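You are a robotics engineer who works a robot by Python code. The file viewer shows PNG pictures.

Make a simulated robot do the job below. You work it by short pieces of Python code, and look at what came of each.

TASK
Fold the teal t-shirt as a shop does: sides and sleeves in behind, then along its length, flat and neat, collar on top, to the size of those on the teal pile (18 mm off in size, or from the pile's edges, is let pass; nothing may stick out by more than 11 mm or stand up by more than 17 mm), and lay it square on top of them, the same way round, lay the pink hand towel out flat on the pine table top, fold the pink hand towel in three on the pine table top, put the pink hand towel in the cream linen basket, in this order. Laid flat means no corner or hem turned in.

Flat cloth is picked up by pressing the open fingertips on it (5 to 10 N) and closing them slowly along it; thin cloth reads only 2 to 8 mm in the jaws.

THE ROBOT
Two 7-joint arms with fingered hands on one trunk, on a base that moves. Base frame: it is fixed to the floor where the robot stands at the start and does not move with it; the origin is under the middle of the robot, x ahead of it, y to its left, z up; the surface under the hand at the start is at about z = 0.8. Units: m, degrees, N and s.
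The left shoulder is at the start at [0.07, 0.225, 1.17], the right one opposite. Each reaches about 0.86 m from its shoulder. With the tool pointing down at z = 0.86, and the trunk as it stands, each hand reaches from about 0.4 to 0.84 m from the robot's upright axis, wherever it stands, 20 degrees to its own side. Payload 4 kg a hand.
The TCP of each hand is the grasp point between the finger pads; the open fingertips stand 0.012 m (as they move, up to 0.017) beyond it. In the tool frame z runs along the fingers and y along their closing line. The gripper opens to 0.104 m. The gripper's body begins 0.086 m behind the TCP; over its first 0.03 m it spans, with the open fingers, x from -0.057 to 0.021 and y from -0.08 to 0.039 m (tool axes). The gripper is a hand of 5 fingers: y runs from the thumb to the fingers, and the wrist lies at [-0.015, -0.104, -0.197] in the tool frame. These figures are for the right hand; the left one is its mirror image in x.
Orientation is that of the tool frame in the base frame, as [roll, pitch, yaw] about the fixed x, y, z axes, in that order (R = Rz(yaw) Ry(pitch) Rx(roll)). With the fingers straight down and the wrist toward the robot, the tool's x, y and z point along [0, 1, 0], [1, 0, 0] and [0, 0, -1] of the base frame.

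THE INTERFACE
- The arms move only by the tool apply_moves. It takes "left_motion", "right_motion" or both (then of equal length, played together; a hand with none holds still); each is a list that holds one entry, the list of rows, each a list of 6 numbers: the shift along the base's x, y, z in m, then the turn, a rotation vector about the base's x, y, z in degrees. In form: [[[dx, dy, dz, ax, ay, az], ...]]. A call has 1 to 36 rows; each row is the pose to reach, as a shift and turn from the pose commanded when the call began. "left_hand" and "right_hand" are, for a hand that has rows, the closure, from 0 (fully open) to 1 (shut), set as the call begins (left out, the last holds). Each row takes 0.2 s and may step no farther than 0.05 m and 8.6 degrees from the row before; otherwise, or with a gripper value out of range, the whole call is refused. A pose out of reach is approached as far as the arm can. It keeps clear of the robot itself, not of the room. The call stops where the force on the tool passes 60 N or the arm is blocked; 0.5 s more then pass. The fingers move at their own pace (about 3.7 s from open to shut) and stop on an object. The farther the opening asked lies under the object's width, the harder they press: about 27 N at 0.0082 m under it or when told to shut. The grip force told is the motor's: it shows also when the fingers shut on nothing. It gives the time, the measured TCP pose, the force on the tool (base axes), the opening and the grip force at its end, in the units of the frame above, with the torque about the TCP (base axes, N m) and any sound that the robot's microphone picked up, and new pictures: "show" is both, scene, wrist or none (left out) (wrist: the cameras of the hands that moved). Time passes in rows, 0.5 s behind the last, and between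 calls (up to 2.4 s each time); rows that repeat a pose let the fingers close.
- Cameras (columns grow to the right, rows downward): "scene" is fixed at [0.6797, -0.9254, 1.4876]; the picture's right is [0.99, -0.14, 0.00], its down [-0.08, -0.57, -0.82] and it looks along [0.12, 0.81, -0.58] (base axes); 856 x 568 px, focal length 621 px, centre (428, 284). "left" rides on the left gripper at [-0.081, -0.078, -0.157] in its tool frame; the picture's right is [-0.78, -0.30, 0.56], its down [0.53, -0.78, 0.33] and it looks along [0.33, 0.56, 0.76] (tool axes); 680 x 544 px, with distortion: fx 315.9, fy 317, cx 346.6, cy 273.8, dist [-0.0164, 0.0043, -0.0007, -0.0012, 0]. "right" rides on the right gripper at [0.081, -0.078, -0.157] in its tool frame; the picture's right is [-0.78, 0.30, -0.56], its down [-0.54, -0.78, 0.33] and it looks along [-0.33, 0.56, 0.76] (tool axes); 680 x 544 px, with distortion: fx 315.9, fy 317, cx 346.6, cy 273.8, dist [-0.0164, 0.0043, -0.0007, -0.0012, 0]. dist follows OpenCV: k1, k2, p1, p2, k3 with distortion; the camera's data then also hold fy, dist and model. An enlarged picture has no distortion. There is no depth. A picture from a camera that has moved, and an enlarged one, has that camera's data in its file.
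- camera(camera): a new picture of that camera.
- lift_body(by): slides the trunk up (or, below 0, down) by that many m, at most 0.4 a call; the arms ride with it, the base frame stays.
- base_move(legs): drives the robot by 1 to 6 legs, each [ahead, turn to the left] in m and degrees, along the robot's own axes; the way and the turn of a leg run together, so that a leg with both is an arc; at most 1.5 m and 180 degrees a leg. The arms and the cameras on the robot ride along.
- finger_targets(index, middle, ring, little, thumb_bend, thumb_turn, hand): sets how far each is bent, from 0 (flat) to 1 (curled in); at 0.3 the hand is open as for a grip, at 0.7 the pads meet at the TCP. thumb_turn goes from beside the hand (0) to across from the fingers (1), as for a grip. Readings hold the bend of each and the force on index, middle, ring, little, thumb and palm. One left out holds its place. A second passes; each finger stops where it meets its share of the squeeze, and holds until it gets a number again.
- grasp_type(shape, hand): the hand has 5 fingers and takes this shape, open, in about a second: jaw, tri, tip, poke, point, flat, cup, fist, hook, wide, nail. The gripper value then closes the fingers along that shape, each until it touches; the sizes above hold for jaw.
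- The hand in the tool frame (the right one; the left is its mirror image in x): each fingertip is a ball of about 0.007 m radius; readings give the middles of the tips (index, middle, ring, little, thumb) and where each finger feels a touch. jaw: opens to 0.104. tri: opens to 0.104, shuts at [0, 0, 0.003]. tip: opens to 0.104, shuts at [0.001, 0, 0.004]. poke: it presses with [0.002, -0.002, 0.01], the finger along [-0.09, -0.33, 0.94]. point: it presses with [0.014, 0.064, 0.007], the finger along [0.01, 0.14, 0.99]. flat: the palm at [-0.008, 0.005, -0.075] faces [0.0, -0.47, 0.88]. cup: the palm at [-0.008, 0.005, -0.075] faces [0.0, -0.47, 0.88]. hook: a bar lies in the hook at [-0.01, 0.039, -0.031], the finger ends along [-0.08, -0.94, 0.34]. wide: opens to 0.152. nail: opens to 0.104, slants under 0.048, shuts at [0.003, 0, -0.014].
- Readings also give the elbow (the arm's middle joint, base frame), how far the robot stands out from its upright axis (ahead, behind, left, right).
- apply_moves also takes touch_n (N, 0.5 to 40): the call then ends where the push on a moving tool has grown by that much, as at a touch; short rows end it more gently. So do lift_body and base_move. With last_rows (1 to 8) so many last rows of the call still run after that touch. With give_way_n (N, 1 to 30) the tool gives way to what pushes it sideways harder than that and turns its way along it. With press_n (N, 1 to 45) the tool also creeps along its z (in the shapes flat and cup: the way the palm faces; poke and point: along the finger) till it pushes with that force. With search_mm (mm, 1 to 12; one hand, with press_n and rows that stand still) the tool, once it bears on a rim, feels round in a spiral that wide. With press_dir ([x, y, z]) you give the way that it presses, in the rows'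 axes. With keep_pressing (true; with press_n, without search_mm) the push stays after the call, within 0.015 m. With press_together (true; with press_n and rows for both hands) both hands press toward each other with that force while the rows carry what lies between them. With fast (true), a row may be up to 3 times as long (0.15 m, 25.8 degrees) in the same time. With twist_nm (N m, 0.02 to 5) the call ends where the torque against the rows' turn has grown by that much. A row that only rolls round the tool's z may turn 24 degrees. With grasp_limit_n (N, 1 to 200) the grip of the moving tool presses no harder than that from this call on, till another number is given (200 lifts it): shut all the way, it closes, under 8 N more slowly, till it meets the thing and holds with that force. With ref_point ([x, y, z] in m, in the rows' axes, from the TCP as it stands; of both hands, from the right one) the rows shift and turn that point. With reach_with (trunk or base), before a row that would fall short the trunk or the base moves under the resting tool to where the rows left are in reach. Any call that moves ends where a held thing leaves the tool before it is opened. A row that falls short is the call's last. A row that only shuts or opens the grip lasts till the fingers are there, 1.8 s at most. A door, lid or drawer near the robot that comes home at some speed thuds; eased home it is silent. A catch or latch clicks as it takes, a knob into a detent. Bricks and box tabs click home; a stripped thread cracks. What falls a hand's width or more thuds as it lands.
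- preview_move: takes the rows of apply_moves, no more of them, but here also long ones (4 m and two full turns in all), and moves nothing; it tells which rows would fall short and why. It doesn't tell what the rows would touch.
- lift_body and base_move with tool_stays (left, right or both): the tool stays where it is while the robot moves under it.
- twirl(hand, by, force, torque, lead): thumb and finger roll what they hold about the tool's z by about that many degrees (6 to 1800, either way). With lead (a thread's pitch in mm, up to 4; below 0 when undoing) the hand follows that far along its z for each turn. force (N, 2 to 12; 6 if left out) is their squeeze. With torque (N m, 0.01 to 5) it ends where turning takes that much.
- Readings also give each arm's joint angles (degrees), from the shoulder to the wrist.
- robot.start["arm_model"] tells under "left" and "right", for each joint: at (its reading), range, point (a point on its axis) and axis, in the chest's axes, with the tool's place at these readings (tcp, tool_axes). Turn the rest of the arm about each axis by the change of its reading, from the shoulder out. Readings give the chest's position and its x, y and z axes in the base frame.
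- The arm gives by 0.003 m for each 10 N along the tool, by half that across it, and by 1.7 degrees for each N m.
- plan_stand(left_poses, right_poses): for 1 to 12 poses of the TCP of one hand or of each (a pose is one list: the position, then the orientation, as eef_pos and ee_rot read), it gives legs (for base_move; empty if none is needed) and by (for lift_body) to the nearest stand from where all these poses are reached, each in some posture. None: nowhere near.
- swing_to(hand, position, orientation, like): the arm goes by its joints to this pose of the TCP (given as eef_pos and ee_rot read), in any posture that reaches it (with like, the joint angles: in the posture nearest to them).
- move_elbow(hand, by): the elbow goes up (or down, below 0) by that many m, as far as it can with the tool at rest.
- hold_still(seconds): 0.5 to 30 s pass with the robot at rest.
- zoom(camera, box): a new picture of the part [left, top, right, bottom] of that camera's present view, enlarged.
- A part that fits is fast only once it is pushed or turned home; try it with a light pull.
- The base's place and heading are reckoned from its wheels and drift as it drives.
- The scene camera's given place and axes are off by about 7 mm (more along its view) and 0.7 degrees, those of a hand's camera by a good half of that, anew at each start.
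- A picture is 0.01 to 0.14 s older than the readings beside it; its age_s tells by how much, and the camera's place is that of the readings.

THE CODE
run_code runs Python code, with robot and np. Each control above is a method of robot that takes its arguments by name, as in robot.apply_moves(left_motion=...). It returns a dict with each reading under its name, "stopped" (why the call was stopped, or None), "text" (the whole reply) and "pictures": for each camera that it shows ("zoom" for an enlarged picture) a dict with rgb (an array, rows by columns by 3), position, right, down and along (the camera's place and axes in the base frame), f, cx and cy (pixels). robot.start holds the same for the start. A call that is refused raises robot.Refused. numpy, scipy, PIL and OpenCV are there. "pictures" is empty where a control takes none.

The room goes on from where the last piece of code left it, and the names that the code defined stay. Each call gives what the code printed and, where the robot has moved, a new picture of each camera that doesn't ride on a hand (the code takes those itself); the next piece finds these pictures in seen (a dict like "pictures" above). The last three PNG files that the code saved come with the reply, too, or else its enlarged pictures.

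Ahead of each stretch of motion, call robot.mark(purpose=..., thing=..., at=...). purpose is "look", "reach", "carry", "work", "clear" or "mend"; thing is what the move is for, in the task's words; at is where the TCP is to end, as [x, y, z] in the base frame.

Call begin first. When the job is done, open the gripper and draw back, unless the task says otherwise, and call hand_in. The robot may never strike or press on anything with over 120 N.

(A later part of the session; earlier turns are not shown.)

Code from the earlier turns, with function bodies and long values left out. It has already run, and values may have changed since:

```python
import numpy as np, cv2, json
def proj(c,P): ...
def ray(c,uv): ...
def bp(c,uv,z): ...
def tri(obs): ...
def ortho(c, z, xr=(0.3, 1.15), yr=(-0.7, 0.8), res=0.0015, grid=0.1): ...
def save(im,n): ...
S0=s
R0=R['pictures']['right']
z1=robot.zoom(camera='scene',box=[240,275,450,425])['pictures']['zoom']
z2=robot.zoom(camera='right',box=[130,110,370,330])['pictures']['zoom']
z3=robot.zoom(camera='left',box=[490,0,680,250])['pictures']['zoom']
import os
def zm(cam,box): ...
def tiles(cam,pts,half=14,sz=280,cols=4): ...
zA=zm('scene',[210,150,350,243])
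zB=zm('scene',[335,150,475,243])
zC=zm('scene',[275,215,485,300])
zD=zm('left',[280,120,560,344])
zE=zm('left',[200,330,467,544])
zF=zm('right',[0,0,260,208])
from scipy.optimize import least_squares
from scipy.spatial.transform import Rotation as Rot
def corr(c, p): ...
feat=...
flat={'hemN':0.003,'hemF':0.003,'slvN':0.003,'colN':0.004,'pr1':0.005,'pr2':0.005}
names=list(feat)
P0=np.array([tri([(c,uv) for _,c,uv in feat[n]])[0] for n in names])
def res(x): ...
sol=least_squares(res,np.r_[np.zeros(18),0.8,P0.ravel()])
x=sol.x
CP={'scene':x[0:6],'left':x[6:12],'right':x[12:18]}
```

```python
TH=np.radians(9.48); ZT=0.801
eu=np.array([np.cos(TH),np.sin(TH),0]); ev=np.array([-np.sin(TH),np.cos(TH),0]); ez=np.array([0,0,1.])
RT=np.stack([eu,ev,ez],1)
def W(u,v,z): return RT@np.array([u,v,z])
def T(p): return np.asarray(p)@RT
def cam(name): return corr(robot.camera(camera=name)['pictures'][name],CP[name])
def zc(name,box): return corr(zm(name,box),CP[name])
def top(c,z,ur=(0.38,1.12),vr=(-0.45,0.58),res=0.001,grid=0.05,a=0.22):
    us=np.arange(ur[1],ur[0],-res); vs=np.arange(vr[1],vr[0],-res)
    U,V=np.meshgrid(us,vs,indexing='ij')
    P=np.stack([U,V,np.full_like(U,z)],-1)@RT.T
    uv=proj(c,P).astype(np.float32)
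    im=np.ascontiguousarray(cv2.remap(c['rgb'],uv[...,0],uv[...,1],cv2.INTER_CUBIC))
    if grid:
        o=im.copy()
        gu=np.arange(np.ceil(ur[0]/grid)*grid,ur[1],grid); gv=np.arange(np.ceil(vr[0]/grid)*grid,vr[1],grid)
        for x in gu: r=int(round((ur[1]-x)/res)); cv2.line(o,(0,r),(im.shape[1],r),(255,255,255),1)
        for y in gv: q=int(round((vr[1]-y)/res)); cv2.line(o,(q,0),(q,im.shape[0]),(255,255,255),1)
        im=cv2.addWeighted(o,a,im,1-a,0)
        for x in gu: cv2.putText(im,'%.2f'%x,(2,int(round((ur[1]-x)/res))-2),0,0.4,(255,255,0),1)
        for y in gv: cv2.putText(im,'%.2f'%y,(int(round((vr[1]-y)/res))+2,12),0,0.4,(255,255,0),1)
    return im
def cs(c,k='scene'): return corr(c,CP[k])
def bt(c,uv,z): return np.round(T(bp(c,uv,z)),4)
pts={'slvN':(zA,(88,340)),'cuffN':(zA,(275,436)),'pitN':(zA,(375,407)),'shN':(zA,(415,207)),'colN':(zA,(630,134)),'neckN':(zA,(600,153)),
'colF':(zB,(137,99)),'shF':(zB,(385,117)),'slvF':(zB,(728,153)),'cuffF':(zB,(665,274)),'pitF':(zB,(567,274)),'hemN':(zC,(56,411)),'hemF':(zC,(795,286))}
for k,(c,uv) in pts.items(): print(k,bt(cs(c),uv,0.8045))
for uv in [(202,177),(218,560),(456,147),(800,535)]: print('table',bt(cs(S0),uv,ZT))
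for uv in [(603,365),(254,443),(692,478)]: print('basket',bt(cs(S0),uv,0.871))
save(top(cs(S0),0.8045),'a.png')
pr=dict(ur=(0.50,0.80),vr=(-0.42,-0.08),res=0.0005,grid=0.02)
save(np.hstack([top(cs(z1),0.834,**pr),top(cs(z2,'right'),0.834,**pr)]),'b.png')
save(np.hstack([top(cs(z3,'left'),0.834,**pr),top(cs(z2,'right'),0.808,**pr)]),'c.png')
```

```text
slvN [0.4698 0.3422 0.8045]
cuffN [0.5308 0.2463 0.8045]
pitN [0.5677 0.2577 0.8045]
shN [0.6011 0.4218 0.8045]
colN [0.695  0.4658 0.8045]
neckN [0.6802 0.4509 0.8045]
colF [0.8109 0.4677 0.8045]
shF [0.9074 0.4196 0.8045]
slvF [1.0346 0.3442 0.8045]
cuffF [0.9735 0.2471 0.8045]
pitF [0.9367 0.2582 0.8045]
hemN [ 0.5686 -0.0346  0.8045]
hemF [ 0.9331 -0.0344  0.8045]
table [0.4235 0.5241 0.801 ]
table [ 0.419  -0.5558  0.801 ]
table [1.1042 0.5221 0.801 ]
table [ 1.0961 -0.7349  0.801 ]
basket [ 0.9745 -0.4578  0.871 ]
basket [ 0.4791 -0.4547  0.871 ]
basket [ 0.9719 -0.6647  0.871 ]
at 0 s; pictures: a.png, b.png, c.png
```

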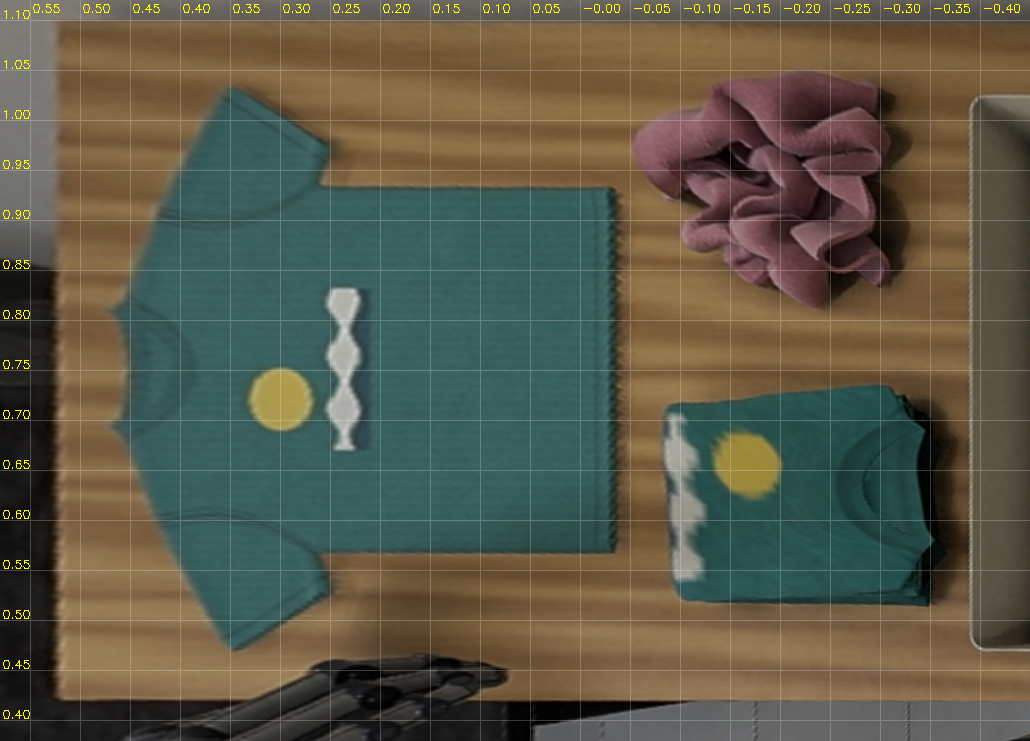

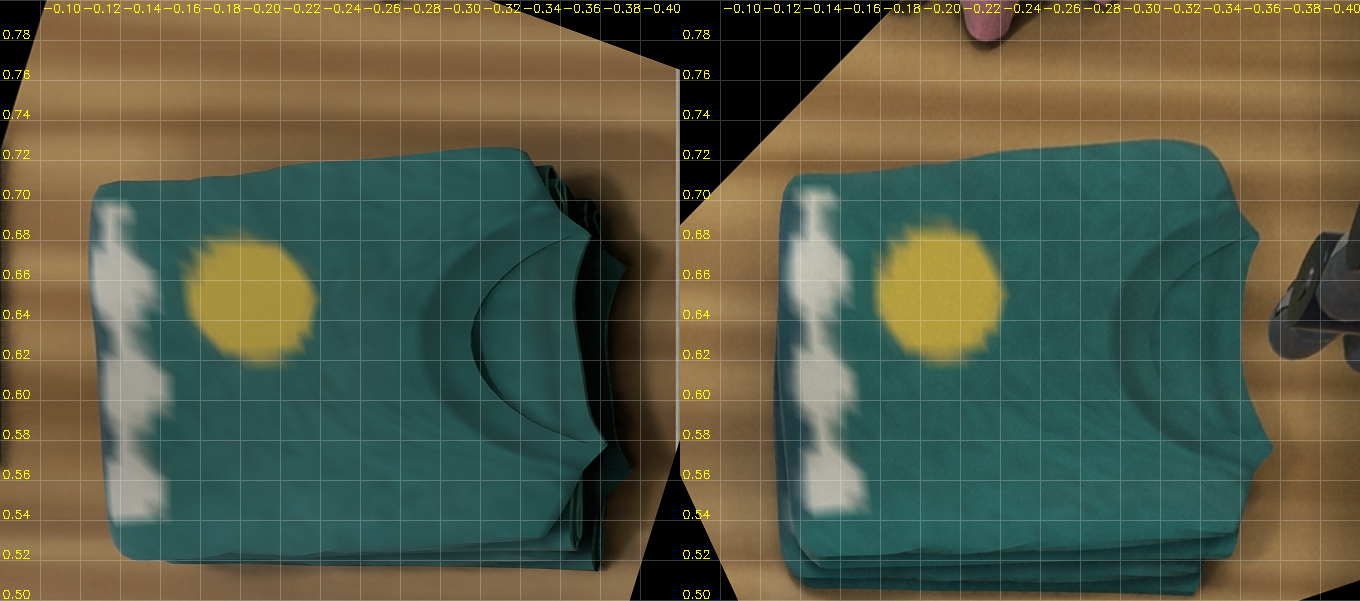

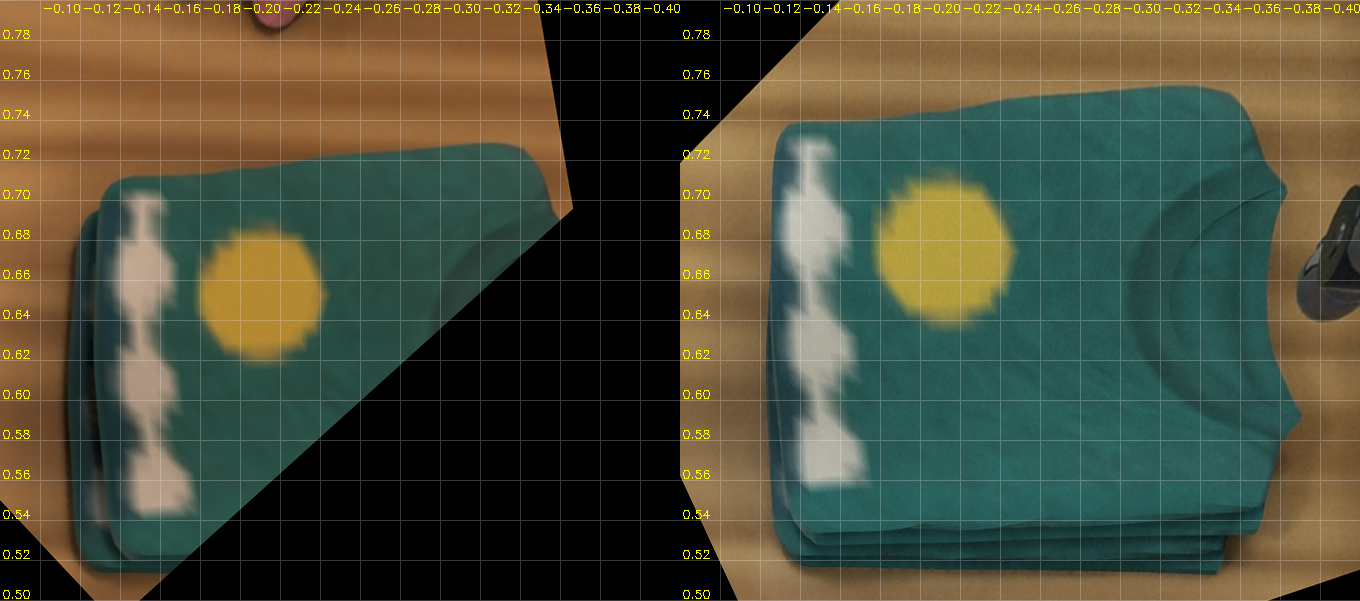

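```python
AM=robot.start['arm_model']
def rv(a,deg): return Rot.from_rotvec(np.asarray(a,float)*np.radians(deg)).as_matrix()
def fk(h,q,full=False):
    m=AM[h]; Rm=np.eye(3); t=np.zeros(3); pts=[];axs=[]
    for i in range(7):
        a=np.array(m['axis'][i]);a=a/np.linalg.norm(a); p=np.array(m['point'][i])
        pts.append(Rm@p+t); axs.append(Rm@a)
        th=np.radians(q[i]-m['at'][i]); K=np.array([[0,-a[2],a[1]],[a[2],0,-a[0]],[-a[1],a[0],0]])
        Ri=np.eye(3)+np.sin(th)*K+(1-np.cos(th))*K@K
        t=Rm@(p-Ri@p)+t; Rm=Rm@Ri
    P=Rm@np.array(m['tcp'])+t; Q=Rm@np.array(m['tool_axes']).T
    return (P,Q,np.array(pts),np.array(axs)) if full else (P,Q)
def ik(h,P,Q,q0,it=60,null=0.05):
    rg=np.array(AM[h]['range']); mid=rg.mean(1); hw=(rg[:,1]-rg[:,0])/2; q=np.array(q0,float)
    for k in range(it):
        p,R_,pts,axs=fk(h,q,True)
        e=np.r_[P-p,0.2*Rot.from_matrix(Q@R_.T).as_rotvec()]
        J=np.vstack([np.cross(axs,p-pts).T,0.2*axs.T])
        s=(q-mid)/hw; w=1/(1+30*np.abs(s)**8)
        Jw=J*w; Ji=w[:,None]*J.T@np.linalg.inv(Jw@J.T+1e-5*np.eye(6))
        dq=Ji@e
        if k<it-8:
            g=-np.sign(s)*np.abs(s)**5*null; dq+=g-Ji@(J@g)
        dq=np.degrees(dq); mx=np.abs(dq).max()
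        if mx>10: dq*=10/mx
        q=np.clip(q+dq,rg[:,0]+1,rg[:,1]-1)
    p,R_,pts,axs=fk(h,q,True)
    err=np.linalg.norm(np.r_[P-p,0.2*Rot.from_matrix(Q@R_.T).as_rotvec()])
    return q,err,min((q-rg[:,0]).min(),(rg[:,1]-q).min()),pts
Q0=np.array([[0,1,0],[1,0,0],[0,0,-1.]]).T
def Qt(yaw=0,tilt=0,roll=0):
    # in table axes. yaw about z; tilt>0: fingers point toward tool +y; roll>0: wrist goes toward tool +x
    return rv([0,0,1],yaw)@rv([0,1,0],-tilt)@rv([1,0,0],-roll)@Q0
print(Qt(0,30,0)[:,2],Qt(0,0,15)[:,2])
def tochest(stand,P,Q):
    u,v,hd,z=stand; Rb=rv([0,0,1],hd)
    return Rb.T@(np.array(P)-np.array([u,v,z])),Rb.T@Q
def chk(seq,q=None,verbose=True):
    q=q or {h:AM[h]['at'] for h in AM}; q=dict(q); worst=[]
    for stand,poses in seq:
        s=''
        for h,(P,Q) in poses.items():
            q[h],err,mg,pts=ik(h,*tochest(stand,P,Q),q[h])
            el=rv([0,0,1],stand[2])@pts[3]+np.array([stand[0],stand[1],stand[3]])
            s+=' | %s e%.3f m%3.0f %s el%s'%(h[0],err,mg,np.round(q[h]).astype(int),np.round(el,2))
            worst.append((err,mg))
        if verbose: print(s)
    return q,worst
def pair(c,yaw,d=0.145,tilt=0,roll=15):
    x=rv([0,0,1],yaw)@np.array([0,1,0.])
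    return {'left':(np.array(c)+x*d/2,Qt(yaw,tilt,roll)),'right':(np.array(c)-x*d/2,Qt(yaw,tilt,-roll))}
for zc_ in (1.17,1.3):
  print('chest',zc_)
  seq=[]
  for yaw in (0,30,60,90): seq.append(((0.14,0.01,40,zc_),pair([0.628,0.21,0.9],yaw)))
  seq.append(((0.14,0.01,40,zc_),pair([0.628,0.21,0.82],90)))
  seq.append(((0.14,0.01,40,zc_),pair([0.628,0.21,1.1],90)))
  for f in np.linspace(0,1,7)[1:]:
      seq.append(((0.14,0.01,40-85*f,zc_),pair([0.62,0.21-0.58*f,1.11],90-180*f)))
  seq.append(((0.14,0.01,-45,zc_),pair([0.62,-0.25,0.97],-90,tilt=10)))
  seq.append(((0.14,0.01,-45,zc_),pair([0.62,-0.14,0.86],-90,tilt=25)))
  chk(seq)
```

```text
[ 0.5        0.        -0.8660254] [ 0.         -0.25881905 -0.96592583]
chest 1.17
 | l e0.000 m 33 [ 58  10 -60  86  54 -68  27] el[0.24 0.44 1.01] | r e0.000 m  8 [ 71  59 -89 136  34 -93 123] el[ 0.65 -0.21  1.11]
 | l e0.000 m 36 [ 62  15 -73 103  34 -79  75] el[0.23 0.46 1.02] | r e0.000 m 17 [ 67  70 -82 127  43 -60  83] el[ 0.63 -0.27  1.12]
 | l e0.000 m 24 [  85    6 -100  106   44  -91  129] el[0.29 0.45 1.14] | r e0.000 m 35 [ 69  66 -79 109  76 -45  29] el[ 0.64 -0.25  1.12]
 | l e0.000 m 11 [  90  -11 -105   94   62 -104  161] el[0.35 0.37 1.17] | r e0.000 m 55 [ 66  53 -69  88 102 -60 -20] el[ 0.65 -0.18  1.09]
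 | l e0.000 m  9 [  73  -10 -104   89   44 -106  156] el[0.33 0.37 1.07] | r e0.000 m 59 [ 55  49 -65  82  98 -56 -27] el[ 0.64 -0.18  1.05]
 | l e0.000 m 12 [ 134  -11 -107   92  102  -90  149] el[0.28 0.31 1.39] | r e0.000 m 35 [ 87  51 -64  86 108 -80  -9] el[ 0.67 -0.16  1.17]
 | l e0.000 m 28 [ 134    5 -104  111   93  -85  141] el[0.32 0.36 1.4 ] | r e0.000 m 39 [ 90  57 -67 105  99 -73  20] el[ 0.59 -0.32  1.18]
 | l e0.000 m 25 [ 126   19 -100  119   82  -82  124] el[0.4  0.38 1.35] | r e0.000 m 27 [ 95  59 -72 117  88 -72  47] el[ 0.49 -0.43  1.19]
 | l e0.000 m 26 [116  30 -94 118  76 -76 100] el[0.49 0.37 1.3 ] | r e0.000 m 21 [104  56 -81 123  79 -76  73] el[ 0.38 -0.49  1.22]
 | l e0.000 m 36 [106  36 -87 108  80 -68  68] el[0.58 0.3  1.25] | r e0.000 m 21 [114  46 -93 123  75 -81  97] el[ 0.29 -0.5   1.27]
 | l e0.000 m 49 [ 98  36 -79  89  92 -66  31] el[0.64 0.18 1.21] | r e0.000 m 30 [ 122   29 -102  113   77  -85  118] el[ 0.23 -0.47  1.32]
 | l e0.000 m 38 [ 93  29 -70  59 103 -77  -9] el[0.66 0.01 1.19] | r e0.000 m 27 [ 124    7 -108   92   86  -88  131] el[ 0.21 -0.41  1.35]
 | l e0.000 m 52 [ 63  56 -58  92 102 -57 -16] el[0.66 0.18 1.09] | r e0.000 m  9 [ 107  -14 -109   95   71 -101  156] el[ 0.31 -0.35  1.26]
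 | l e0.000 m 48 [  8  58 -13  96 113 -52 -52] el[0.58 0.28 1.  ] | r e0.122 m  1 [  78  -22 -118   76   49 -114  159] el[ 0.33 -0.3   1.1 ]
chest 1.3
 | l e0.000 m 31 [ 47   8 -63  74  48 -54  18] el[0.22 0.41 1.08] | r e0.000 m 21 [ 16  45 -48 123   3 -86 101] el[ 0.54 -0.24  1.07]
 | l e0.000 m 33 [ 38  10 -64  92  15 -68  62] el[0.18 0.39 1.05] | r e0.000 m 29 [ 23  57 -50 115  24 -55  73] el[ 0.58 -0.27  1.13]
 | l e0.000 m 24 [ 29   1 -63  95  -9 -90  88] el[0.19 0.32 1.02] | r e0.000 m 46 [ 39  57 -61  98  65 -39  21] el[ 0.61 -0.24  1.16]
 | l e0.000 m  6 [  20  -17  -58   83  -32 -106  105] el[0.21 0.22 1.01] | r e0.000 m 59 [ 47  44 -58  76  94 -56 -32] el[ 0.62 -0.16  1.14]
 | l e0.000 m 11 [ 26 -12 -69  71 -20 -98 121] el[0.22 0.25 1.02] | r e0.000 m 60 [ 40  37 -54  64  93 -53 -43] el[ 0.6  -0.14  1.1 ]
 | l e0.101 m  1 [  27  -22  -47   98  -51 -114   74] el[0.25 0.22 1.04] | r e0.000 m 42 [ 64  51 -54  90  97 -73 -14] el[ 0.65 -0.17  1.21]
 | l e0.048 m  1 [  21  -22  -43  116  -47 -114   53] el[0.27 0.17 1.02] | r e0.000 m 35 [ 63  57 -56 109  84 -65  17] el[ 0.58 -0.33  1.22]
 | l e0.012 m  1 [  21  -22  -34  124  -32 -114   37] el[0.31 0.14 1.02] | r e0.000 m 22 [ 64  60 -60 122  69 -66  46] el[ 0.47 -0.43  1.23]
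 | l e0.000 m 14 [  60   23  -59  123   36 -101   82] el[0.5  0.33 1.15] | r e0.000 m 16 [ 70  56 -68 128  55 -74  73] el[ 0.38 -0.49  1.24]
 | l e0.000 m 31 [ 66  33 -61 113  51 -80  61] el[0.57 0.29 1.19] | r e0.000 m 16 [ 86  47 -86 128  50 -82 101] el[ 0.31 -0.51  1.29]
 | l e0.000 m 47 [ 69  34 -60  94  70 -68  28] el[0.63 0.18 1.21] | r e0.000 m 26 [  99   30 -101  118   55  -88  125] el[ 0.26 -0.5   1.34]
 | l e0.000 m 43 [ 74  29 -59  65  90 -72 -12] el[0.66 0.02 1.23] | r e0.000 m 24 [ 103    8 -106   96   66  -91  140] el[ 0.24 -0.44  1.37]
 | l e0.000 m 59 [ 43  48 -47  85  95 -53 -28] el[0.63 0.17 1.14] | r e0.000 m  9 [  80  -12 -111   88   45 -106  154] el[ 0.31 -0.36  1.24]
 | l e0.000 m 57 [  6  41 -11  78 107 -57 -70] el[0.53 0.24 1.05] | r e0.085 m  1 [  26  -22  -89   52  -32 -110  125] el[ 0.22 -0.19  1.03]
at 0 s; pictures: none, as the robot has not moved
```

```python
def two(u,z,tilt=0,zl=None): return {'left':([u,0.41,z if zl is None else zl],Qt(0,tilt)),'right':([u,-0.012,z],Qt(0,tilt))}
st=(0.129,0.007,15.5,1.17)
chk([(st,two(*a)) for a in [(0.654,0.82),(0.72,1.01),(0.62,0.9,15),(0.53,0.83,30),(0.71,0.82),(0.52,1.01),(0.62,0.89,-15),(0.69,0.825,-30)]])
print('pick')
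for hd in (45,55,65):
  for v in (-0.15,-0.05,0.05):
    st=(0.15,v,hd,1.17)
    seq=[(st,pair([0.61,0.21,0.9],y)) for y in (30,60,90)]+[(st,pair([0.61,0.21,0.815],90)),(st,pair([0.61,0.21,0.95],90)),(st,pair([0.61,0.21,1.1],90))]
    q,w=chk(seq,verbose=False); w=np.array(w)[4:]; print(hd,v,round(w[:,0].max(),3),round(w[:,1].min()))
print('place')
for hd in (-45,-55,-65):
  for v in (-0.05,0.05,0.15,0.25):
    st=(0.15,v,hd,1.17)
    seq=[(st,pair([0.6,-0.1,1.1],y)) for y in (-30,-60)]+[(st,pair([0.618,-0.37,1.1],-90)),(st,pair([0.618,-0.25,0.97],-90,tilt=10)),(st,pair([0.618,-0.14,0.86],-90,tilt=25))]
    q,w=chk(seq,verbose=False); w=np.array(w)[4:]; print(hd,v,round(w[:,0].max(),3),round(w[:,1].min()))
```

```text
| l e0.000 m 53 [ 43  44 -48  91  46 -60  20] el[0.25 0.5  1.  ] | r e0.000 m 27 [ 55  43 -79 117  25 -88  88] el[ 0.52 -0.34  1.03]
 | l e0.000 m 40 [ 73  39 -56  81  61 -75  18] el[0.33 0.5  1.1 ] | r e0.000 m 30 [ 99  44 -95 111  60 -85  84] el[ 0.55 -0.33  1.21]
 | l e0.000 m 32 [ 42  61 -51 112  41 -49  37] el[0.18 0.55 1.05] | r e0.000 m 10 [  87   40 -112  134   25  -98  116] el[ 0.56 -0.31  1.15]
 | l e0.000 m 23 [ -3  68 -30 121 -13 -25  75] el[0.07 0.54 1.04] | r e0.000 m 10 [ -9  23 -52 134 -56 -83  65] el[ 0.25 -0.31  0.86]
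 | l e0.000 m 62 [ 58  40 -65  77  54 -53  21] el[0.3  0.49 1.04] | r e0.000 m 23 [ 21  11 -22 107  -4 -92  36] el[ 0.4  -0.21  0.87]
 | l e0.000 m 20 [ 67  74 -57 124  71 -71  34] el[0.15 0.57 1.14] | r e0.111 m  1 [  21  -22  -23  143  -62 -114  -17] el[ 0.34 -0.03  0.89]
 | l e0.000 m 42 [ 69  50 -71  92  68 -73  25] el[0.28 0.53 1.09] | r e0.007 m  1 [  21  -22    0  119  -32 -114    0] el[ 0.35 -0.04  0.89]
 | l e0.000 m 39 [ 74  25 -78  47  75 -76   6] el[0.39 0.44 1.09] | r e0.000 m  3 [  33  -15    9   88  -21 -112    5] el[ 0.42 -0.06  0.91]
pick
45 -0.15 0.0 18
45 -0.05 0.0 11
45 0.05 0.0 3
55 -0.15 0.0 19
55 -0.05 0.0 8
55 0.05 0.055 1
65 -0.15 0.0 9
65 -0.05 0.021 1
65 0.05 0.136 1
place
-45 -0.05 0.189 1
-45 0.05 0.072 1
-45 0.15 0.02 3
-45 0.25 0.558 1
-55 -0.05 0.178 1
-55 0.05 0.108 1
-55 0.15 0.002 1
-55 0.25 0.052 10
-65 -0.05 0.207 1
-65 0.05 0.142 1
-65 0.15 0.053 1
-65 0.25 0.023 4
at 0 s; pictures: none, as the robot has not moved
```

```python
def rotv(a,th):
    a=np.asarray(a,float); K=np.array([[0,-a[2],a[1]],[a[2],0,-a[0]],[-a[1],a[0],0]]); th=np.asarray(th)[...,None,None]
    return np.eye(3)+np.sin(th)*K+(1-np.cos(th))*(K@K)
def ang(a,p,q):
    p=p-(p@a)[...,None]*a; q=q-(q@a)[...,None]*a
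    return np.arctan2(np.cross(p,q)@a,(p*q).sum(-1))
def dec3(R_,a1,a2,a3):
    t=R_@a3; A=a1@a3; B=a1@np.cross(a2,a3); c=np.clip((t@a1)/np.hypot(A,B),-1,1); out=[]
    for sg in (1,-1):
        d2=np.arctan2(B,A)+sg*np.arccos(c); R2=rotv(a2,d2); d1=ang(a1,R2@a3,t)
        R3=np.swapaxes(rotv(a1,d1)@R2,-1,-2)@R_; d3=ang(a3,np.broadcast_to(a2,t.shape),R3@a2)
        out.append(np.stack([d1,d2,d3],-1))
    return out
GE={}
for h in AM:
    m=AM[h]; ax=np.array(m['axis']); ax/=np.linalg.norm(ax,axis=1)[:,None]; pt=np.array(m['point']); Rt_=np.array(m['tool_axes']).T
    d4=np.radians(np.linspace(2,144,143)-m['at'][3]); w4=rotv(ax[3],d4)@(pt[5]-pt[3])+pt[3]-pt[1]
    GE[h]=dict(ax=ax,pt=pt,Rt=Rt_,wt=Rt_.T@(pt[5]-np.array(m['tcp'])),d4=d4,L=np.linalg.norm(w4,axis=1),at=np.array(m['at']),rg=np.array(m['range']))
print(GE['left']['L'][[0,10,20,30,-1]])
SW=np.radians(np.arange(0,360,6))
def allik(h,P,Q):
    g=GE[h]; ax=g['ax']; pt=g['pt']; w=P+Q@g['wt']-pt[1]; Ln=np.linalg.norm(w); i0=np.argmax(g['L'])
    if Ln>g['L'][i0] or Ln<g['L'][-1]: return None
    d4=np.interp(-Ln,-g['L'][i0:],g['d4'][i0:]); R4=rotv(ax[3],d4); w0=R4@(pt[5]-pt[3])+pt[3]-pt[1]
    def fr(a,b):
        a=a/np.linalg.norm(a); b=b-(b@a)*a; b/=np.linalg.norm(b); return np.stack([a,b,np.cross(a,b)],1)
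    Rs=rotv(w/Ln,SW)@fr(w,np.array([0,0,-1.]))@fr(w0,pt[3]-pt[1]).T
    Rw=np.swapaxes(Rs@R4,-1,-2)@Q@g['Rt'].T
    def best(ds,sl):
        qs=[(np.degrees(d)+g['at'][sl]+180)%360-180 for d in ds]; ms=[np.minimum(q-g['rg'][sl,0],g['rg'][sl,1]-q).min(-1) for q in qs]
        return qs,ms
    qs,ms=best(dec3(Rs,*ax[:3]),slice(0,3)); qw,mw=best(dec3(Rw,*ax[4:]),slice(4,7))
    k=ms[1]>ms[0]; q1=np.where(k[:,None],qs[1],qs[0]); m1=np.maximum(*ms)
    k=qw[1][:,1]<0; q2=np.where(k[:,None],qw[1],qw[0]); m2=np.where(k,mw[1],mw[0])
    q4=np.degrees(d4)+g['at'][3]; m4=min(q4-15,144-q4)
    el=Rs@(pt[3]-pt[1])+pt[1]
    mg=np.minimum(np.minimum(m1,m2),m4); mg=np.where(np.abs(el[:,1])<0.12,np.minimum(mg,np.where(el[:,0]>0.3,99,-1)),mg)
    return mg,np.c_[q1,np.full(len(SW),q4),q2],el
def marg(st,poses):
    r=[]
    for h,(P,Q) in poses.items():
        a=allik(h,*tochest(st,P,Q)); r.append(-99 if a is None else a[0].max())
    return min(r)
a=allik('left',*fk('left',AM['left']['at'])); i=np.argmin(np.abs(a[1]-GE['left']['at']).sum(1)); print(a[1][i],a[0][i])
pick=[pair([0.61,0.21,0.815],90),pair([0.61,0.21,1.1],90)]
def place(tl): return [pair([0.618,-0.37,1.1],-90),pair([0.618,-0.25,0.97],-90,tilt=tl/2),pair([0.618,-0.14,0.86],-90,tilt=tl)]
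for zc_ in (1.17,1.28,1.38):
  print('chest',zc_)
  for v in (-0.15,-0.05,0.05,0.15,0.25):
    o=[]
    for ps,hs in ((pick,range(10,80,10)),(place(0),range(-80,-9,10)),(place(25),range(-80,-9,10))):
        o.append(max((round(min(marg((0.15,v,hd,zc_),p) for p in ps)),hd) for hd in hs))
    print(v,o)
```

```text
[0.64066638 0.64074779 0.63595745 0.62633192 0.23663875]
[ 79.09458392  50.44979507 -59.26397659 123.28945809  61.2510942
 -97.79485262  62.72387096] 17.20514737970268
chest 1.17
-0.15 [(24, 50), (4, -10), (-10, -10)]
-0.05 [(13, 50), (0, -20), (-6, -20)]
0.05 [(9, 10), (8, -40), (-1, -40)]
0.15 [(8, 10), (7, -60), (0, -60)]
0.25 [(-1, 10), (-99, -10), (-99, -10)]
chest 1.28
-0.15 [(24, 50), (-2, -10), (-9, -10)]
-0.05 [(14, 50), (2, -30), (-1, -20)]
0.05 [(6, 40), (12, -40), (-1, -40)]
0.15 [(5, 10), (7, -60), (2, -50)]
0.25 [(0, 10), (-99, -10), (-99, -10)]
chest 1.38
-0.15 [(1, 50), (5, -10), (-99, -10)]
-0.05 [(12, 40), (8, -30), (-1, -20)]
0.05 [(5, 40), (14, -40), (-1, -40)]
0.15 [(2, 20), (0, -60), (-10, -60)]
0.25 [(-1, 10), (-99, -10), (-99, -10)]
at 0 s; pictures: none, as the robot has not moved
```

```python
tk=[two(*a) for a in [(0.654,0.82),(0.72,1.01),(0.62,0.9,15),(0.54,0.83,25),(0.72,0.82),(0.53,1.01),(0.63,0.89,-15),(0.70,0.825,-25)]]
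for zc_ in (1.17,1.25):
  for u in (0.05,0.10,0.14):
    for v in (0.0,0.1,0.2):
        b=max((round(min(marg((u,v,hd,zc_),p) for p in tk)),hd) for hd in range(-10,35,5))
        print(zc_,u,v,b,[round(marg((u,v,b[1],zc_),p)) for p in tk])
for uv in [(178,275),(180,150),(318,136)]:
    print([bt(cs(S0),uv,z) for z in (0.42,0.5,0.75)])
zz=zm('scene',[100,120,340,400]); save(zz['rgb'],'a.png')
zz=zm('scene',[0,380,260,568]); save(zz['rgb'],'b.png')
print(bt(cs(S0),(207,548),0.75), bt(cs(R0,'right'),(400,422),0.75))
```

```text
1.17 0.05 0.0 (24, 0) [41, 37, 37, 28, 35, 26, 40, 24]
1.17 0.05 0.1 (17, 0) [50, 47, 29, 19, 49, 17, 45, 38]
1.17 0.05 0.2 (14, 0) [47, 49, 26, 16, 60, 14, 48, 42]
1.17 0.1 0.0 (18, 0) [42, 41, 28, 22, 39, 18, 42, 33]
1.17 0.1 0.1 (8, 0) [39, 44, 19, 12, 52, 8, 40, 47]
1.17 0.1 0.2 (4, 0) [36, 45, 16, 9, 51, 4, 37, 48]
1.17 0.14 0.0 (12, 0) [39, 42, 21, 17, 42, 12, 40, 37]
1.17 0.14 0.1 (1, 0) [31, 38, 12, 7, 45, 1, 31, 46]
1.17 0.14 0.2 (-99, 30) [10, 15, -99, -99, 22, -99, 9, 13]
1.25 0.05 0.0 (7, 0) [38, 37, 39, 39, 30, 27, 39, 7]
1.25 0.05 0.1 (17, 0) [53, 49, 36, 31, 45, 17, 47, 27]
1.25 0.05 0.2 (14, 0) [56, 54, 33, 28, 55, 14, 51, 32]
1.25 0.1 0.0 (18, 0) [41, 41, 33, 33, 36, 18, 42, 29]
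1.25 0.1 0.1 (8, 0) [47, 48, 26, 25, 51, 8, 45, 44]
1.25 0.1 0.2 (4, 0) [45, 45, 23, 22, 60, 4, 42, 52]
1.25 0.14 0.0 (12, 0) [42, 43, 28, 29, 40, 12, 42, 34]
1.25 0.14 0.1 (1, 0) [39, 39, 19, 20, 53, 1, 36, 49]
1.25 0.14 0.2 (-99, 30) [21, 15, 3, 12, 24, -99, 15, 6]
[array([0.2844, 0.6936, 0.42  ]), array([0.3023, 0.5647, 0.5   ]), array([0.3582, 0.1619, 0.75  ])]
[array([0.2846, 1.6908, 0.42  ]), array([0.3025, 1.4869, 0.5   ]), array([0.3584, 0.8496, 0.75  ])]
[array([0.8752, 1.6804, 0.42  ]), array([0.8487, 1.4773, 0.5   ]), array([0.7657, 0.8424, 0.75  ])]
[ 0.3986 -0.5     0.75  ] [ 0.4154 -0.5878  0.75  ]
at 0 s; pictures: a.png, b.png
```

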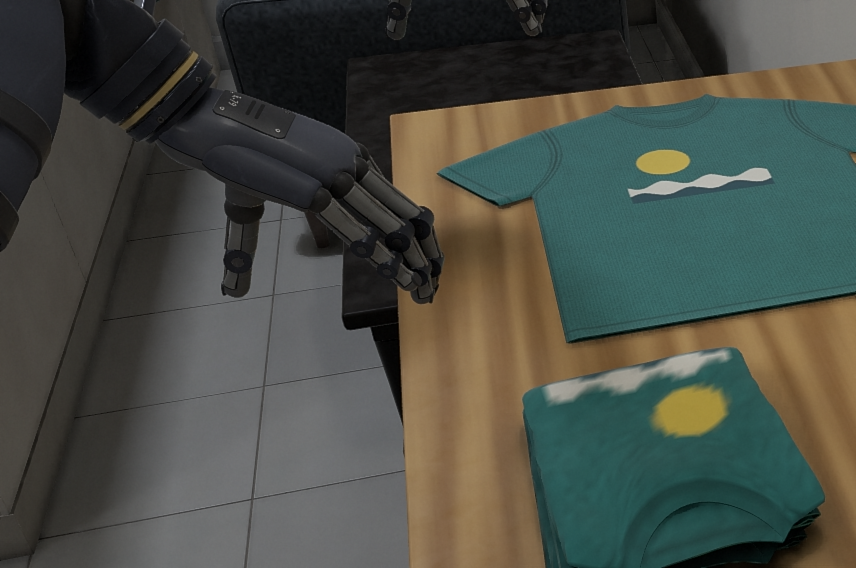

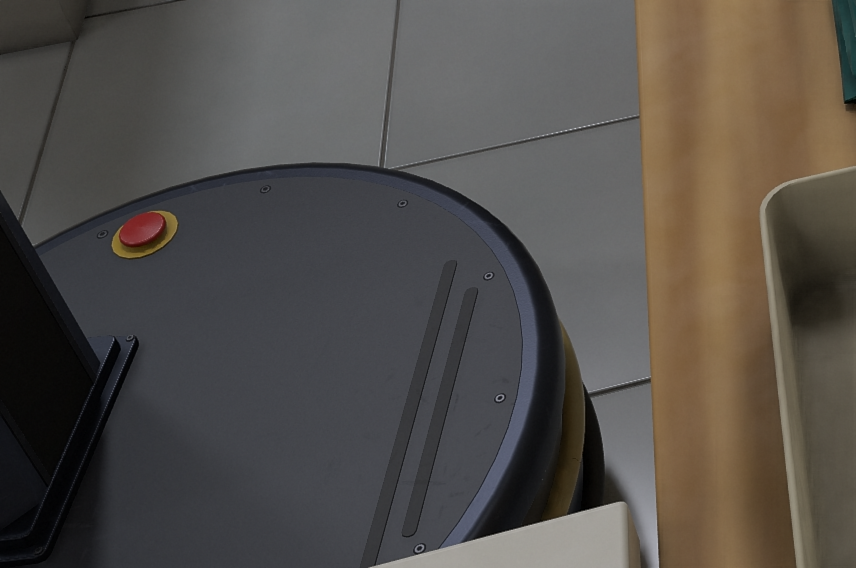

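```python
from scipy.spatial.transform import Slerp
from scipy.interpolate import PchipInterpolator
ST=dict(robot.start); ODO=np.zeros(3)   # true table axes = R(ODO[2]) @ told table axes + ODO[:2]
def odoR(): return rv([0,0,1],ODO[2])
def told2true(p): return odoR()@T(p)+np.r_[ODO[:2],0]
def true2told(p): return RT@(odoR().T@(np.asarray(p,float)-np.r_[ODO[:2],0]))
def pose(h):
    return told2true(ST[h+'_eef_pos']), odoR()@RT.T@Rot.from_euler('xyz',ST[h+'_ee_rot'],degrees=True).as_matrix()
def fix(c,k):
    c=corr(c,CP[k])
    if k!='scene':
        c['position']=RT@told2true(c['position'])
        for n in('right','down','along'): c[n]=RT@odoR()@RT.T@c[n]
    return c
def cam(name): return fix(robot.camera(camera=name)['pictures'][name],name)
def zc(name,box): return fix(zm(name,box),name)
def stand():
    x,y,hd=ST['robot x, y, heading']; p=told2true([x,y,0]); return (p[0],p[1],hd-np.degrees(TH)+ODO[2],ST['chest position'][2])
def tips(h):
    P,Q=pose(h); return P+np.array(ST[h+'_fingertips'])@Q.T
def rep(r,tp=False):
    ST.update({k:v for k,v in r.items() if k not in('pictures',)})
    print('t',r.get('time_s'),'stopped',r['stopped'],'stand',np.round(stand(),3))
    for h in('left','right'):
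        P,Q=pose(h); print(' ',h[0],np.round(P,4),'y',np.round(Q[:,1],2),'z',np.round(Q[:,2],2),'F',ST[h+'_force'],'w',ST[h+'_width'],'g',ST[h+'_grasp_force'],'ff',ST[h+'_finger forces'],'q',np.round(ST[h+'_joint angles']).astype(int))
        if tp: print('    tips',np.round(tips(h),4).tolist())
    known=('left_','right_','time_s','trunk','robot x','stands','chest')
    for l in r['text'].split('\n'):
        if l.strip() and not l.startswith(known): print('  >',l)
    return r
def rows(h,poses):
    P0,Q0_=pose(h); M=RT@odoR().T
    return [[list(map(float,np.r_[M@(np.asarray(P)-P0),M@Rot.from_matrix(Q@Q0_.T).as_rotvec(degrees=True)])) for P,Q in poses]]
def play(l=None,r=None,tp=False,preview=False,**kw):
    a={}
    if l is not None: a['left_motion']=rows('left',l)
    if r is not None: a['right_motion']=rows('right',r)
    if preview:
        o=robot.preview_move(**a); print(o['text']); return o
    return rep(robot.apply_moves(**a,**kw),tp)
def path(ways,speed=0.03,rspeed=6,n=None,ease=True):
    # ways: {hand:[(P,Q),...]} after the present pose; a smooth curve through them, both hands in step
    ws={h:[pose(h)]+[(np.array(p,float),q) for p,q in w] for h,w in ways.items()}
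    K=len(next(iter(ws.values())))
    d=[max(max(np.linalg.norm(w[i+1][0]-w[i][0])/speed,np.degrees(Rot.from_matrix(w[i+1][1]@w[i][1].T).magnitude())/rspeed,0.05) for w in ws.values()) for i in range(K-1)]
    s=np.r_[0,np.cumsum(d)]; n=n or int(np.ceil(s[-1]+(2 if ease else 0)))
    vel=np.minimum(1,np.minimum(np.arange(n)+1,n-np.arange(n))/2.6) if ease else np.ones(n)
    t=np.minimum(np.cumsum(vel)/vel.sum()*s[-1],s[-1]); out={}
    for h,w in ws.items():
        Ps=PchipInterpolator(s,np.array([p for p,q in w]))(t); Qs=Slerp(s,Rot.from_matrix([q for p,q in w]))(t).as_matrix()
        out[h]=list(zip(Ps,Qs))
    return out
def go(l=None,r=None,speed=0.03,rspeed=6,n=None,ease=True,hold=0,**kw):
    o=path({h:w for h,w in(('left',l),('right',r)) if w is not None},speed,rspeed,n,ease)
    o={h:w+[w[-1]]*hold for h,w in o.items()}
    return play(o.get('left'),o.get('right'),**kw)
def mark(purpose,thing,p): robot.mark(purpose=purpose,thing=thing,at=[float(v) for v in true2told(p)])
SH='teal t-shirt'
mark('reach',SH,[0.654,0.41,0.82])
r=rep(robot.base_move(legs=[[0.07,9.4]]),True)
cl,cr=cam('left'),cam('right'); S1=cam('scene')
rg=dict(ur=(0.40,1.08),vr=(-0.42,0.55),res=0.0012)
a=top(S1,0.8045,**rg); 
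save(np.vstack([cv2.addWeighted(a,0.5,top(cl,0.8045,**rg),0.5,0),cv2.addWeighted(a,0.5,top(cr,0.8045,**rg),0.5,0)]),'a.png')
```

```text
t 1.7 stopped None stand [ 0.067 -0.009 -0.18   1.17 ]
  l [0.5701 0.1779 1.0605] y [ 1.   -0.01 -0.  ] z [ 0.  0. -1.] F [1.1, 0.2, 1.5] w 0.1036 g 0.0 ff [0.1, 0.0, 0.0, 0.0, 0.0, 0.1] q [ 80  51 -60 123  62 -97  63]
    tips [[0.6287, 0.1715, 1.0584], [0.6292, 0.1886, 1.0563], [0.6294, 0.2058, 1.0608], [0.6273, 0.22, 1.0801], [0.5106, 0.1778, 1.0582]]
  r [ 0.5218 -0.2046  1.0428] y [ 1.   -0.01 -0.  ] z [-0.  0. -1.] F [0.0, 0.1, -0.3] w 0.1036 g 0.0 ff [0.0, 0.0, 0.0, 0.0, 0.1, 0.0] q [  69   53  -50  134   60 -103   65]
    tips [[0.5807, -0.1989, 1.0396], [0.5809, -0.216, 1.0376], [0.5803, -0.2329, 1.0432], [0.5788, -0.2481, 1.0613], [0.4623, -0.2036, 1.0411]]
at 2 s; pictures: scene, a.png
```

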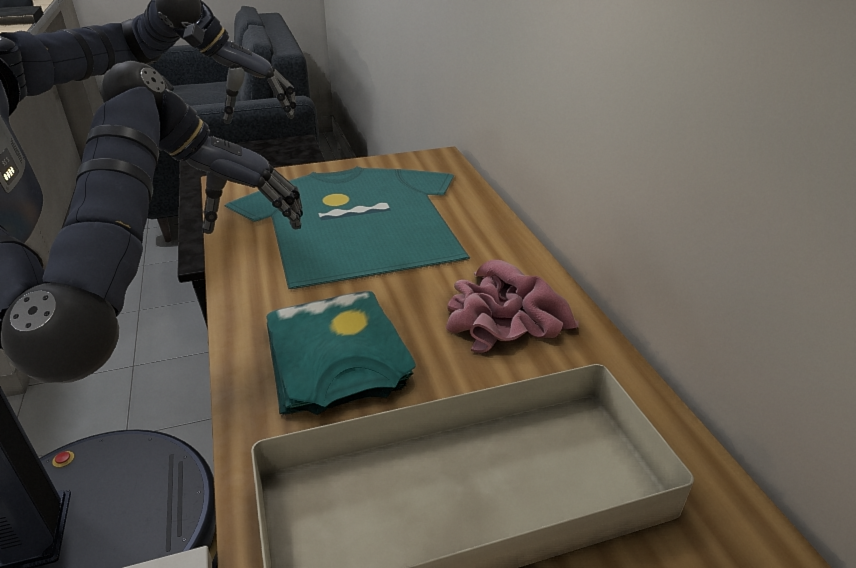

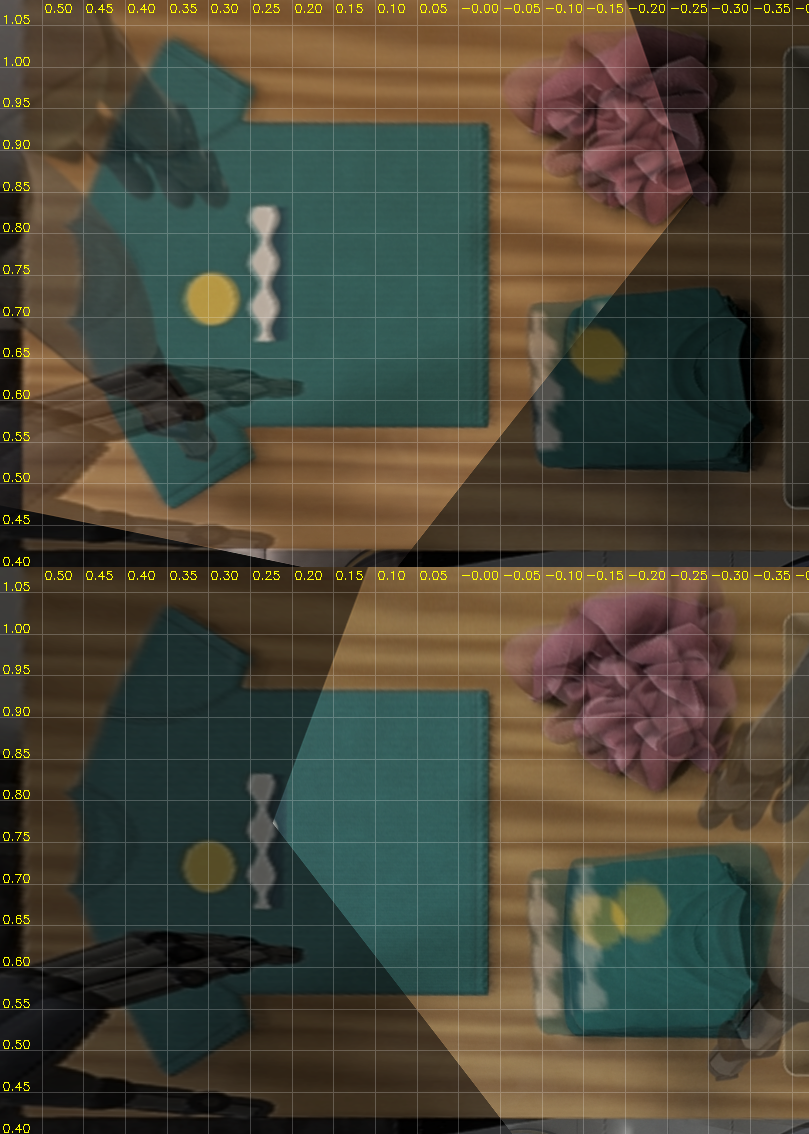

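```python
mark('reach',SH,[0.651,0.408,0.83])
r=go(l=[([0.640,0.385,0.90],Qt()),([0.651,0.408,0.831],Qt())], r=[([0.635,-0.035,0.91],Qt()),([0.651,-0.010,0.831],Qt())],speed=0.035,left_hand=0.35,right_hand=0.35,tp=True)
print(ST['left_fingertips'],ST['right_fingertips'],ST['left_bend'])
cl,cr=cam('left'),cam('right'); save(np.hstack([cl['rgb'],cr['rgb']]),'a.png')
```

```text
t 4.6 stopped None stand [ 0.067 -0.009 -0.18   1.17 ]
  l [0.6517 0.4093 0.8299] y [ 1.    0.   -0.01] z [-0.01 -0.   -1.  ] F [2.5, -0.3, 2.4] w 0.0697 g 0.1 ff [0.0, 0.1, 0.0, 0.0, 0.0, 0.0] q [ 53  68 -66  91  59 -46  30]
    tips [[0.6919, 0.4035, 0.8256], [0.6932, 0.4201, 0.8259], [0.6931, 0.4365, 0.8299], [0.6944, 0.4529, 0.8426], [0.6108, 0.4096, 0.8273]]
  r [ 0.6518 -0.0089  0.8303] y [ 1.    0.   -0.01] z [-0.01 -0.   -1.  ] F [0.6, 0.4, -0.3] w 0.0706 g 0.2 ff [0.1, 0.0, 0.1, 0.0, 0.0, 0.0] q [ 60  16 -75  90  26 -82  69]
    tips [[0.6926, -0.0034, 0.8261], [0.6928, -0.0202, 0.8271], [0.6932, -0.0358, 0.83], [0.6949, -0.0521, 0.8439], [0.6098, -0.0105, 0.828]]
  > left joints allow a turn about the tool's z of: [100.0, -160.0]
  > right joints allow a turn about the tool's z of: [100.0, -130.0]
[[-0.0058, 0.0402, 0.0041], [0.0108, 0.0415, 0.0038], [0.0272, 0.0415, -0.0003], [0.0435, 0.0427, -0.013], [0.0004, -0.0409, 0.0028]] [[0.0054, 0.0408, 0.004], [-0.0114, 0.041, 0.003], [-0.027, 0.0413, 0.0002], [-0.0434, 0.0429, -0.0137], [-0.0015, -0.042, 0.0025]] [0.44, 0.44, 0.44, 0.44, 0.43, 0.99]
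at 5 s; pictures: scene, a.png
```

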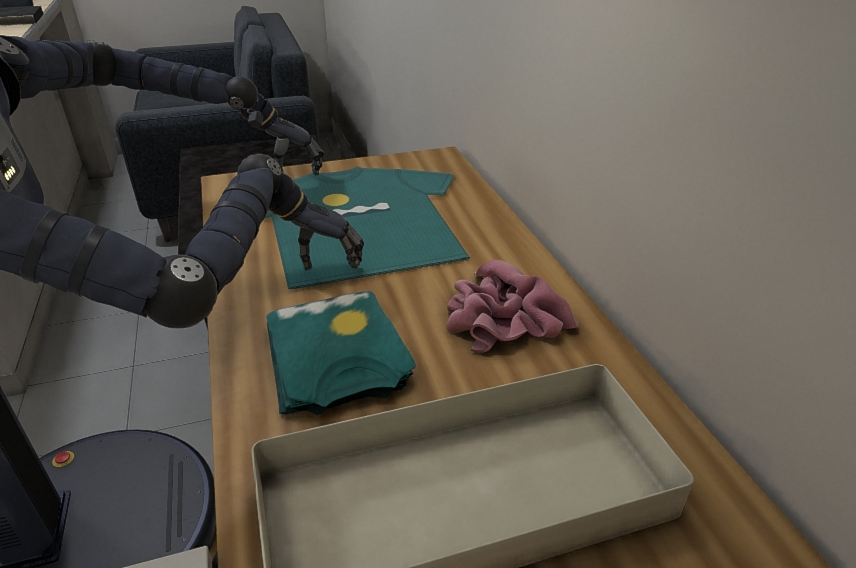

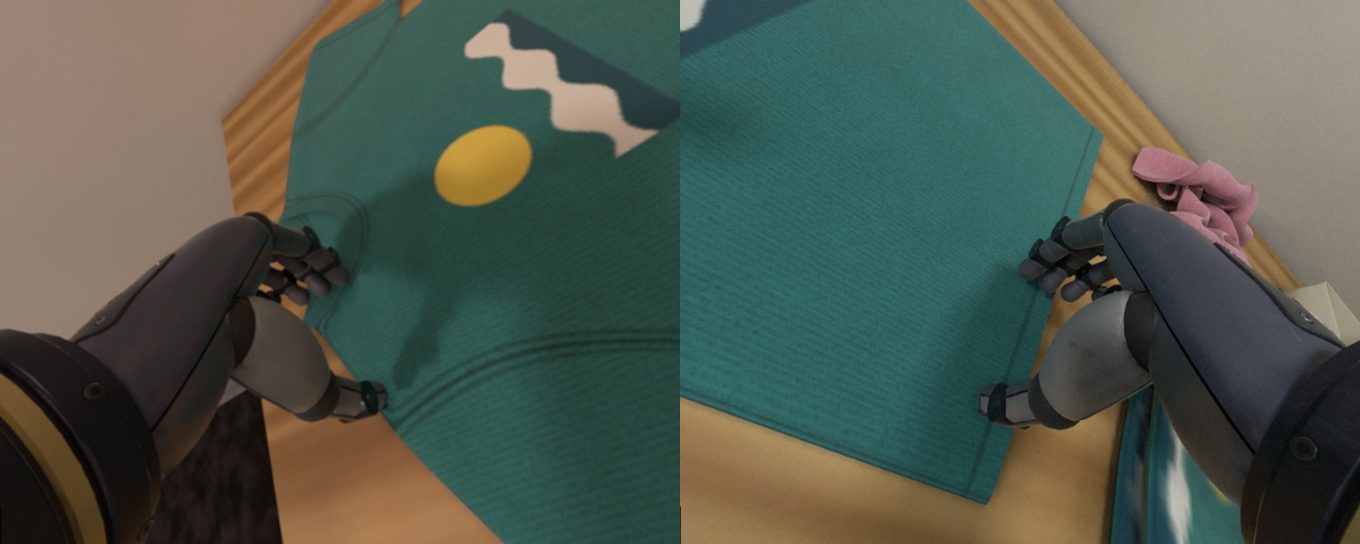

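```python
mark('reach',SH,[0.651,0.408,0.814])
r=go(l=[([0.651,0.408,0.820],Qt(0,0.7))], r=[([0.651,-0.010,0.820],Qt(0,0.7))],n=2,hold=5,press_n=7,tp=True)
def still(n,hs=('left','right'),tp=False,**kw):
    return rep(robot.apply_moves(**{h+'_motion':[[[0.]*6]*n] for h in hs},**kw),tp)
```

```text
t 6.5 stopped None stand [ 0.067 -0.009 -0.18   1.17 ]
  l [0.6506 0.4076 0.8182] y [1.   0.   0.01] z [ 0.01  0.   -1.  ] F [1.9, 0.4, 3.0] w 0.0697 g 0.0 ff [0.0, 0.0, 0.0, 0.1, 0.0, 0.1] q [ 51  68 -67  91  56 -43  32]
    tips [[0.6909, 0.4019, 0.8146], [0.6921, 0.4185, 0.8149], [0.6921, 0.4349, 0.8191], [0.6931, 0.4512, 0.8318], [0.6098, 0.4079, 0.8149]]
  r [ 0.6517 -0.0094  0.8134] y [1.   0.   0.01] z [ 0.01  0.01 -1.  ] F [-0.2, -0.1, 6.9] w 0.0484 g 0.7 ff [0.0, 0.0, 0.1, 0.0, 0.1, 0.0] q [ 58  16 -76  89  24 -79  70]
    tips [[0.6823, -0.0029, 0.8103], [0.6826, -0.0209, 0.8093], [0.6782, -0.0359, 0.814], [0.6793, -0.0524, 0.8247], [0.6184, -0.0091, 0.8102]]
  > left joints allow a turn about the tool's z of: [100.0, -160.0]
  > right joints allow a turn about the tool's z of: [90.0, -130.0]
at 7 s; pictures: scene
```

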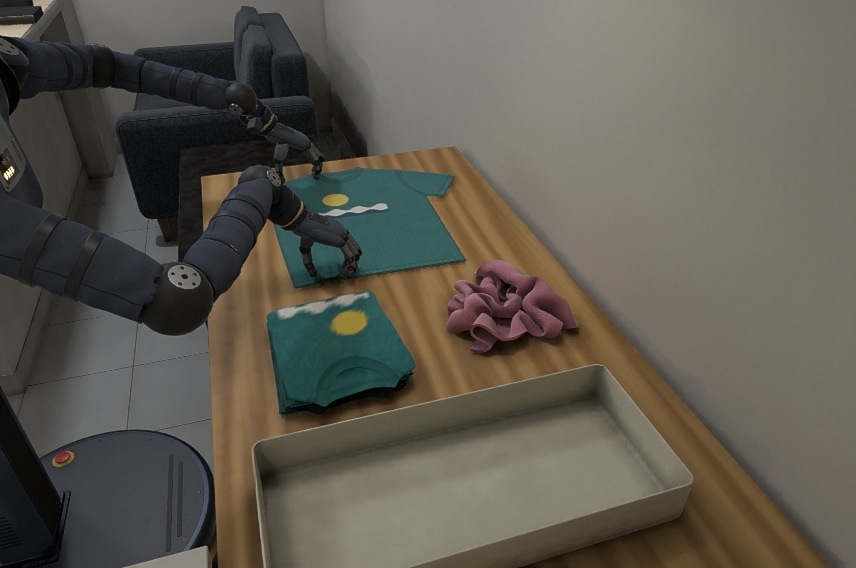

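```python
print(r['text'])
cl,cr=cam('left'),cam('right'); save(np.hstack([cl['rgb'],cr['rgb']]),'a.png')
save(zm('scene',[270,210,390,290])['rgb'],'b.png')
```

```text
time_s: 6.5
left_eef_pos: [0.5746, 0.5092, 0.8182]
left_ee_rot: [179.3, -0.1, 99.6]
left_force: [1.9, 0.4, 3.0]
left_mean force: [1.96, 0.26, 3.66]
left_moment: [-0.04, 0.57, 0.11]
left_width: 0.0697
left_grasp_force: 0.0
left_shape: jaw
left_bend: [0.44, 0.44, 0.44, 0.44, 0.43, 0.99]
left_finger forces: [0.0, 0.0, 0.0, 0.1, 0.0, 0.1]
left_fingertips: [[-0.0058, 0.0402, 0.0041], [0.0108, 0.0415, 0.0038], [0.0272, 0.0415, -0.0003], [0.0435, 0.0427, -0.013], [0.0004, -0.0409, 0.0028]]
left_joint angles: [51.3, 67.7, -66.7, 90.6, 56.1, -43.4, 32.2]
left_elbow: [0.169, 0.552, 1.087]
right_eef_pos: [0.6443, 0.0981, 0.8134]
right_ee_rot: [179.4, -0.5, 99.6]
right_force: [-0.2, -0.1, 6.9]
right_mean force: [-0.66, -0.09, 6.23]
right_moment: [0.0, 0.21, 0.04]
right_width: 0.0484
right_grasp_force: 0.7
right_shape: jaw
right_bend: [0.52, 0.52, 0.55, 0.56, 0.51, 1.0]
right_finger forces: [0.0, 0.0, 0.1, 0.0, 0.1, 0.0]
right_fingertips: [[0.0064, 0.0306, 0.0035], [-0.0116, 0.0309, 0.0043], [-0.0266, 0.0265, -0.0006], [-0.043, 0.0277, -0.0114], [0.0003, -0.0333, 0.0029]]
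right_joint angles: [57.6, 16.2, -75.5, 89.0, 24.0, -78.8, 70.0]
right_elbow: [0.456, -0.235, 1.001]
left joints allow a turn about the tool's z of: [100.0, -160.0]
right joints allow a turn about the tool's z of: [90.0, -130.0]
trunk travel left (down, up): [-0.665, 0.275]
robot x, y, heading: [0.0674, 0.0017, 9.3]
stands out: [0.65, 0.27, 0.59, 0.37]
chest position: [0.0678, 0.0055, 1.1699]
chest axes: [[0.9873, 0.1587, 0.0006], [-0.1587, 0.9873, -0.0002], [-0.0007, 0.0001, 1.0]]
at 7 s; pictures: a.png, b.png
```

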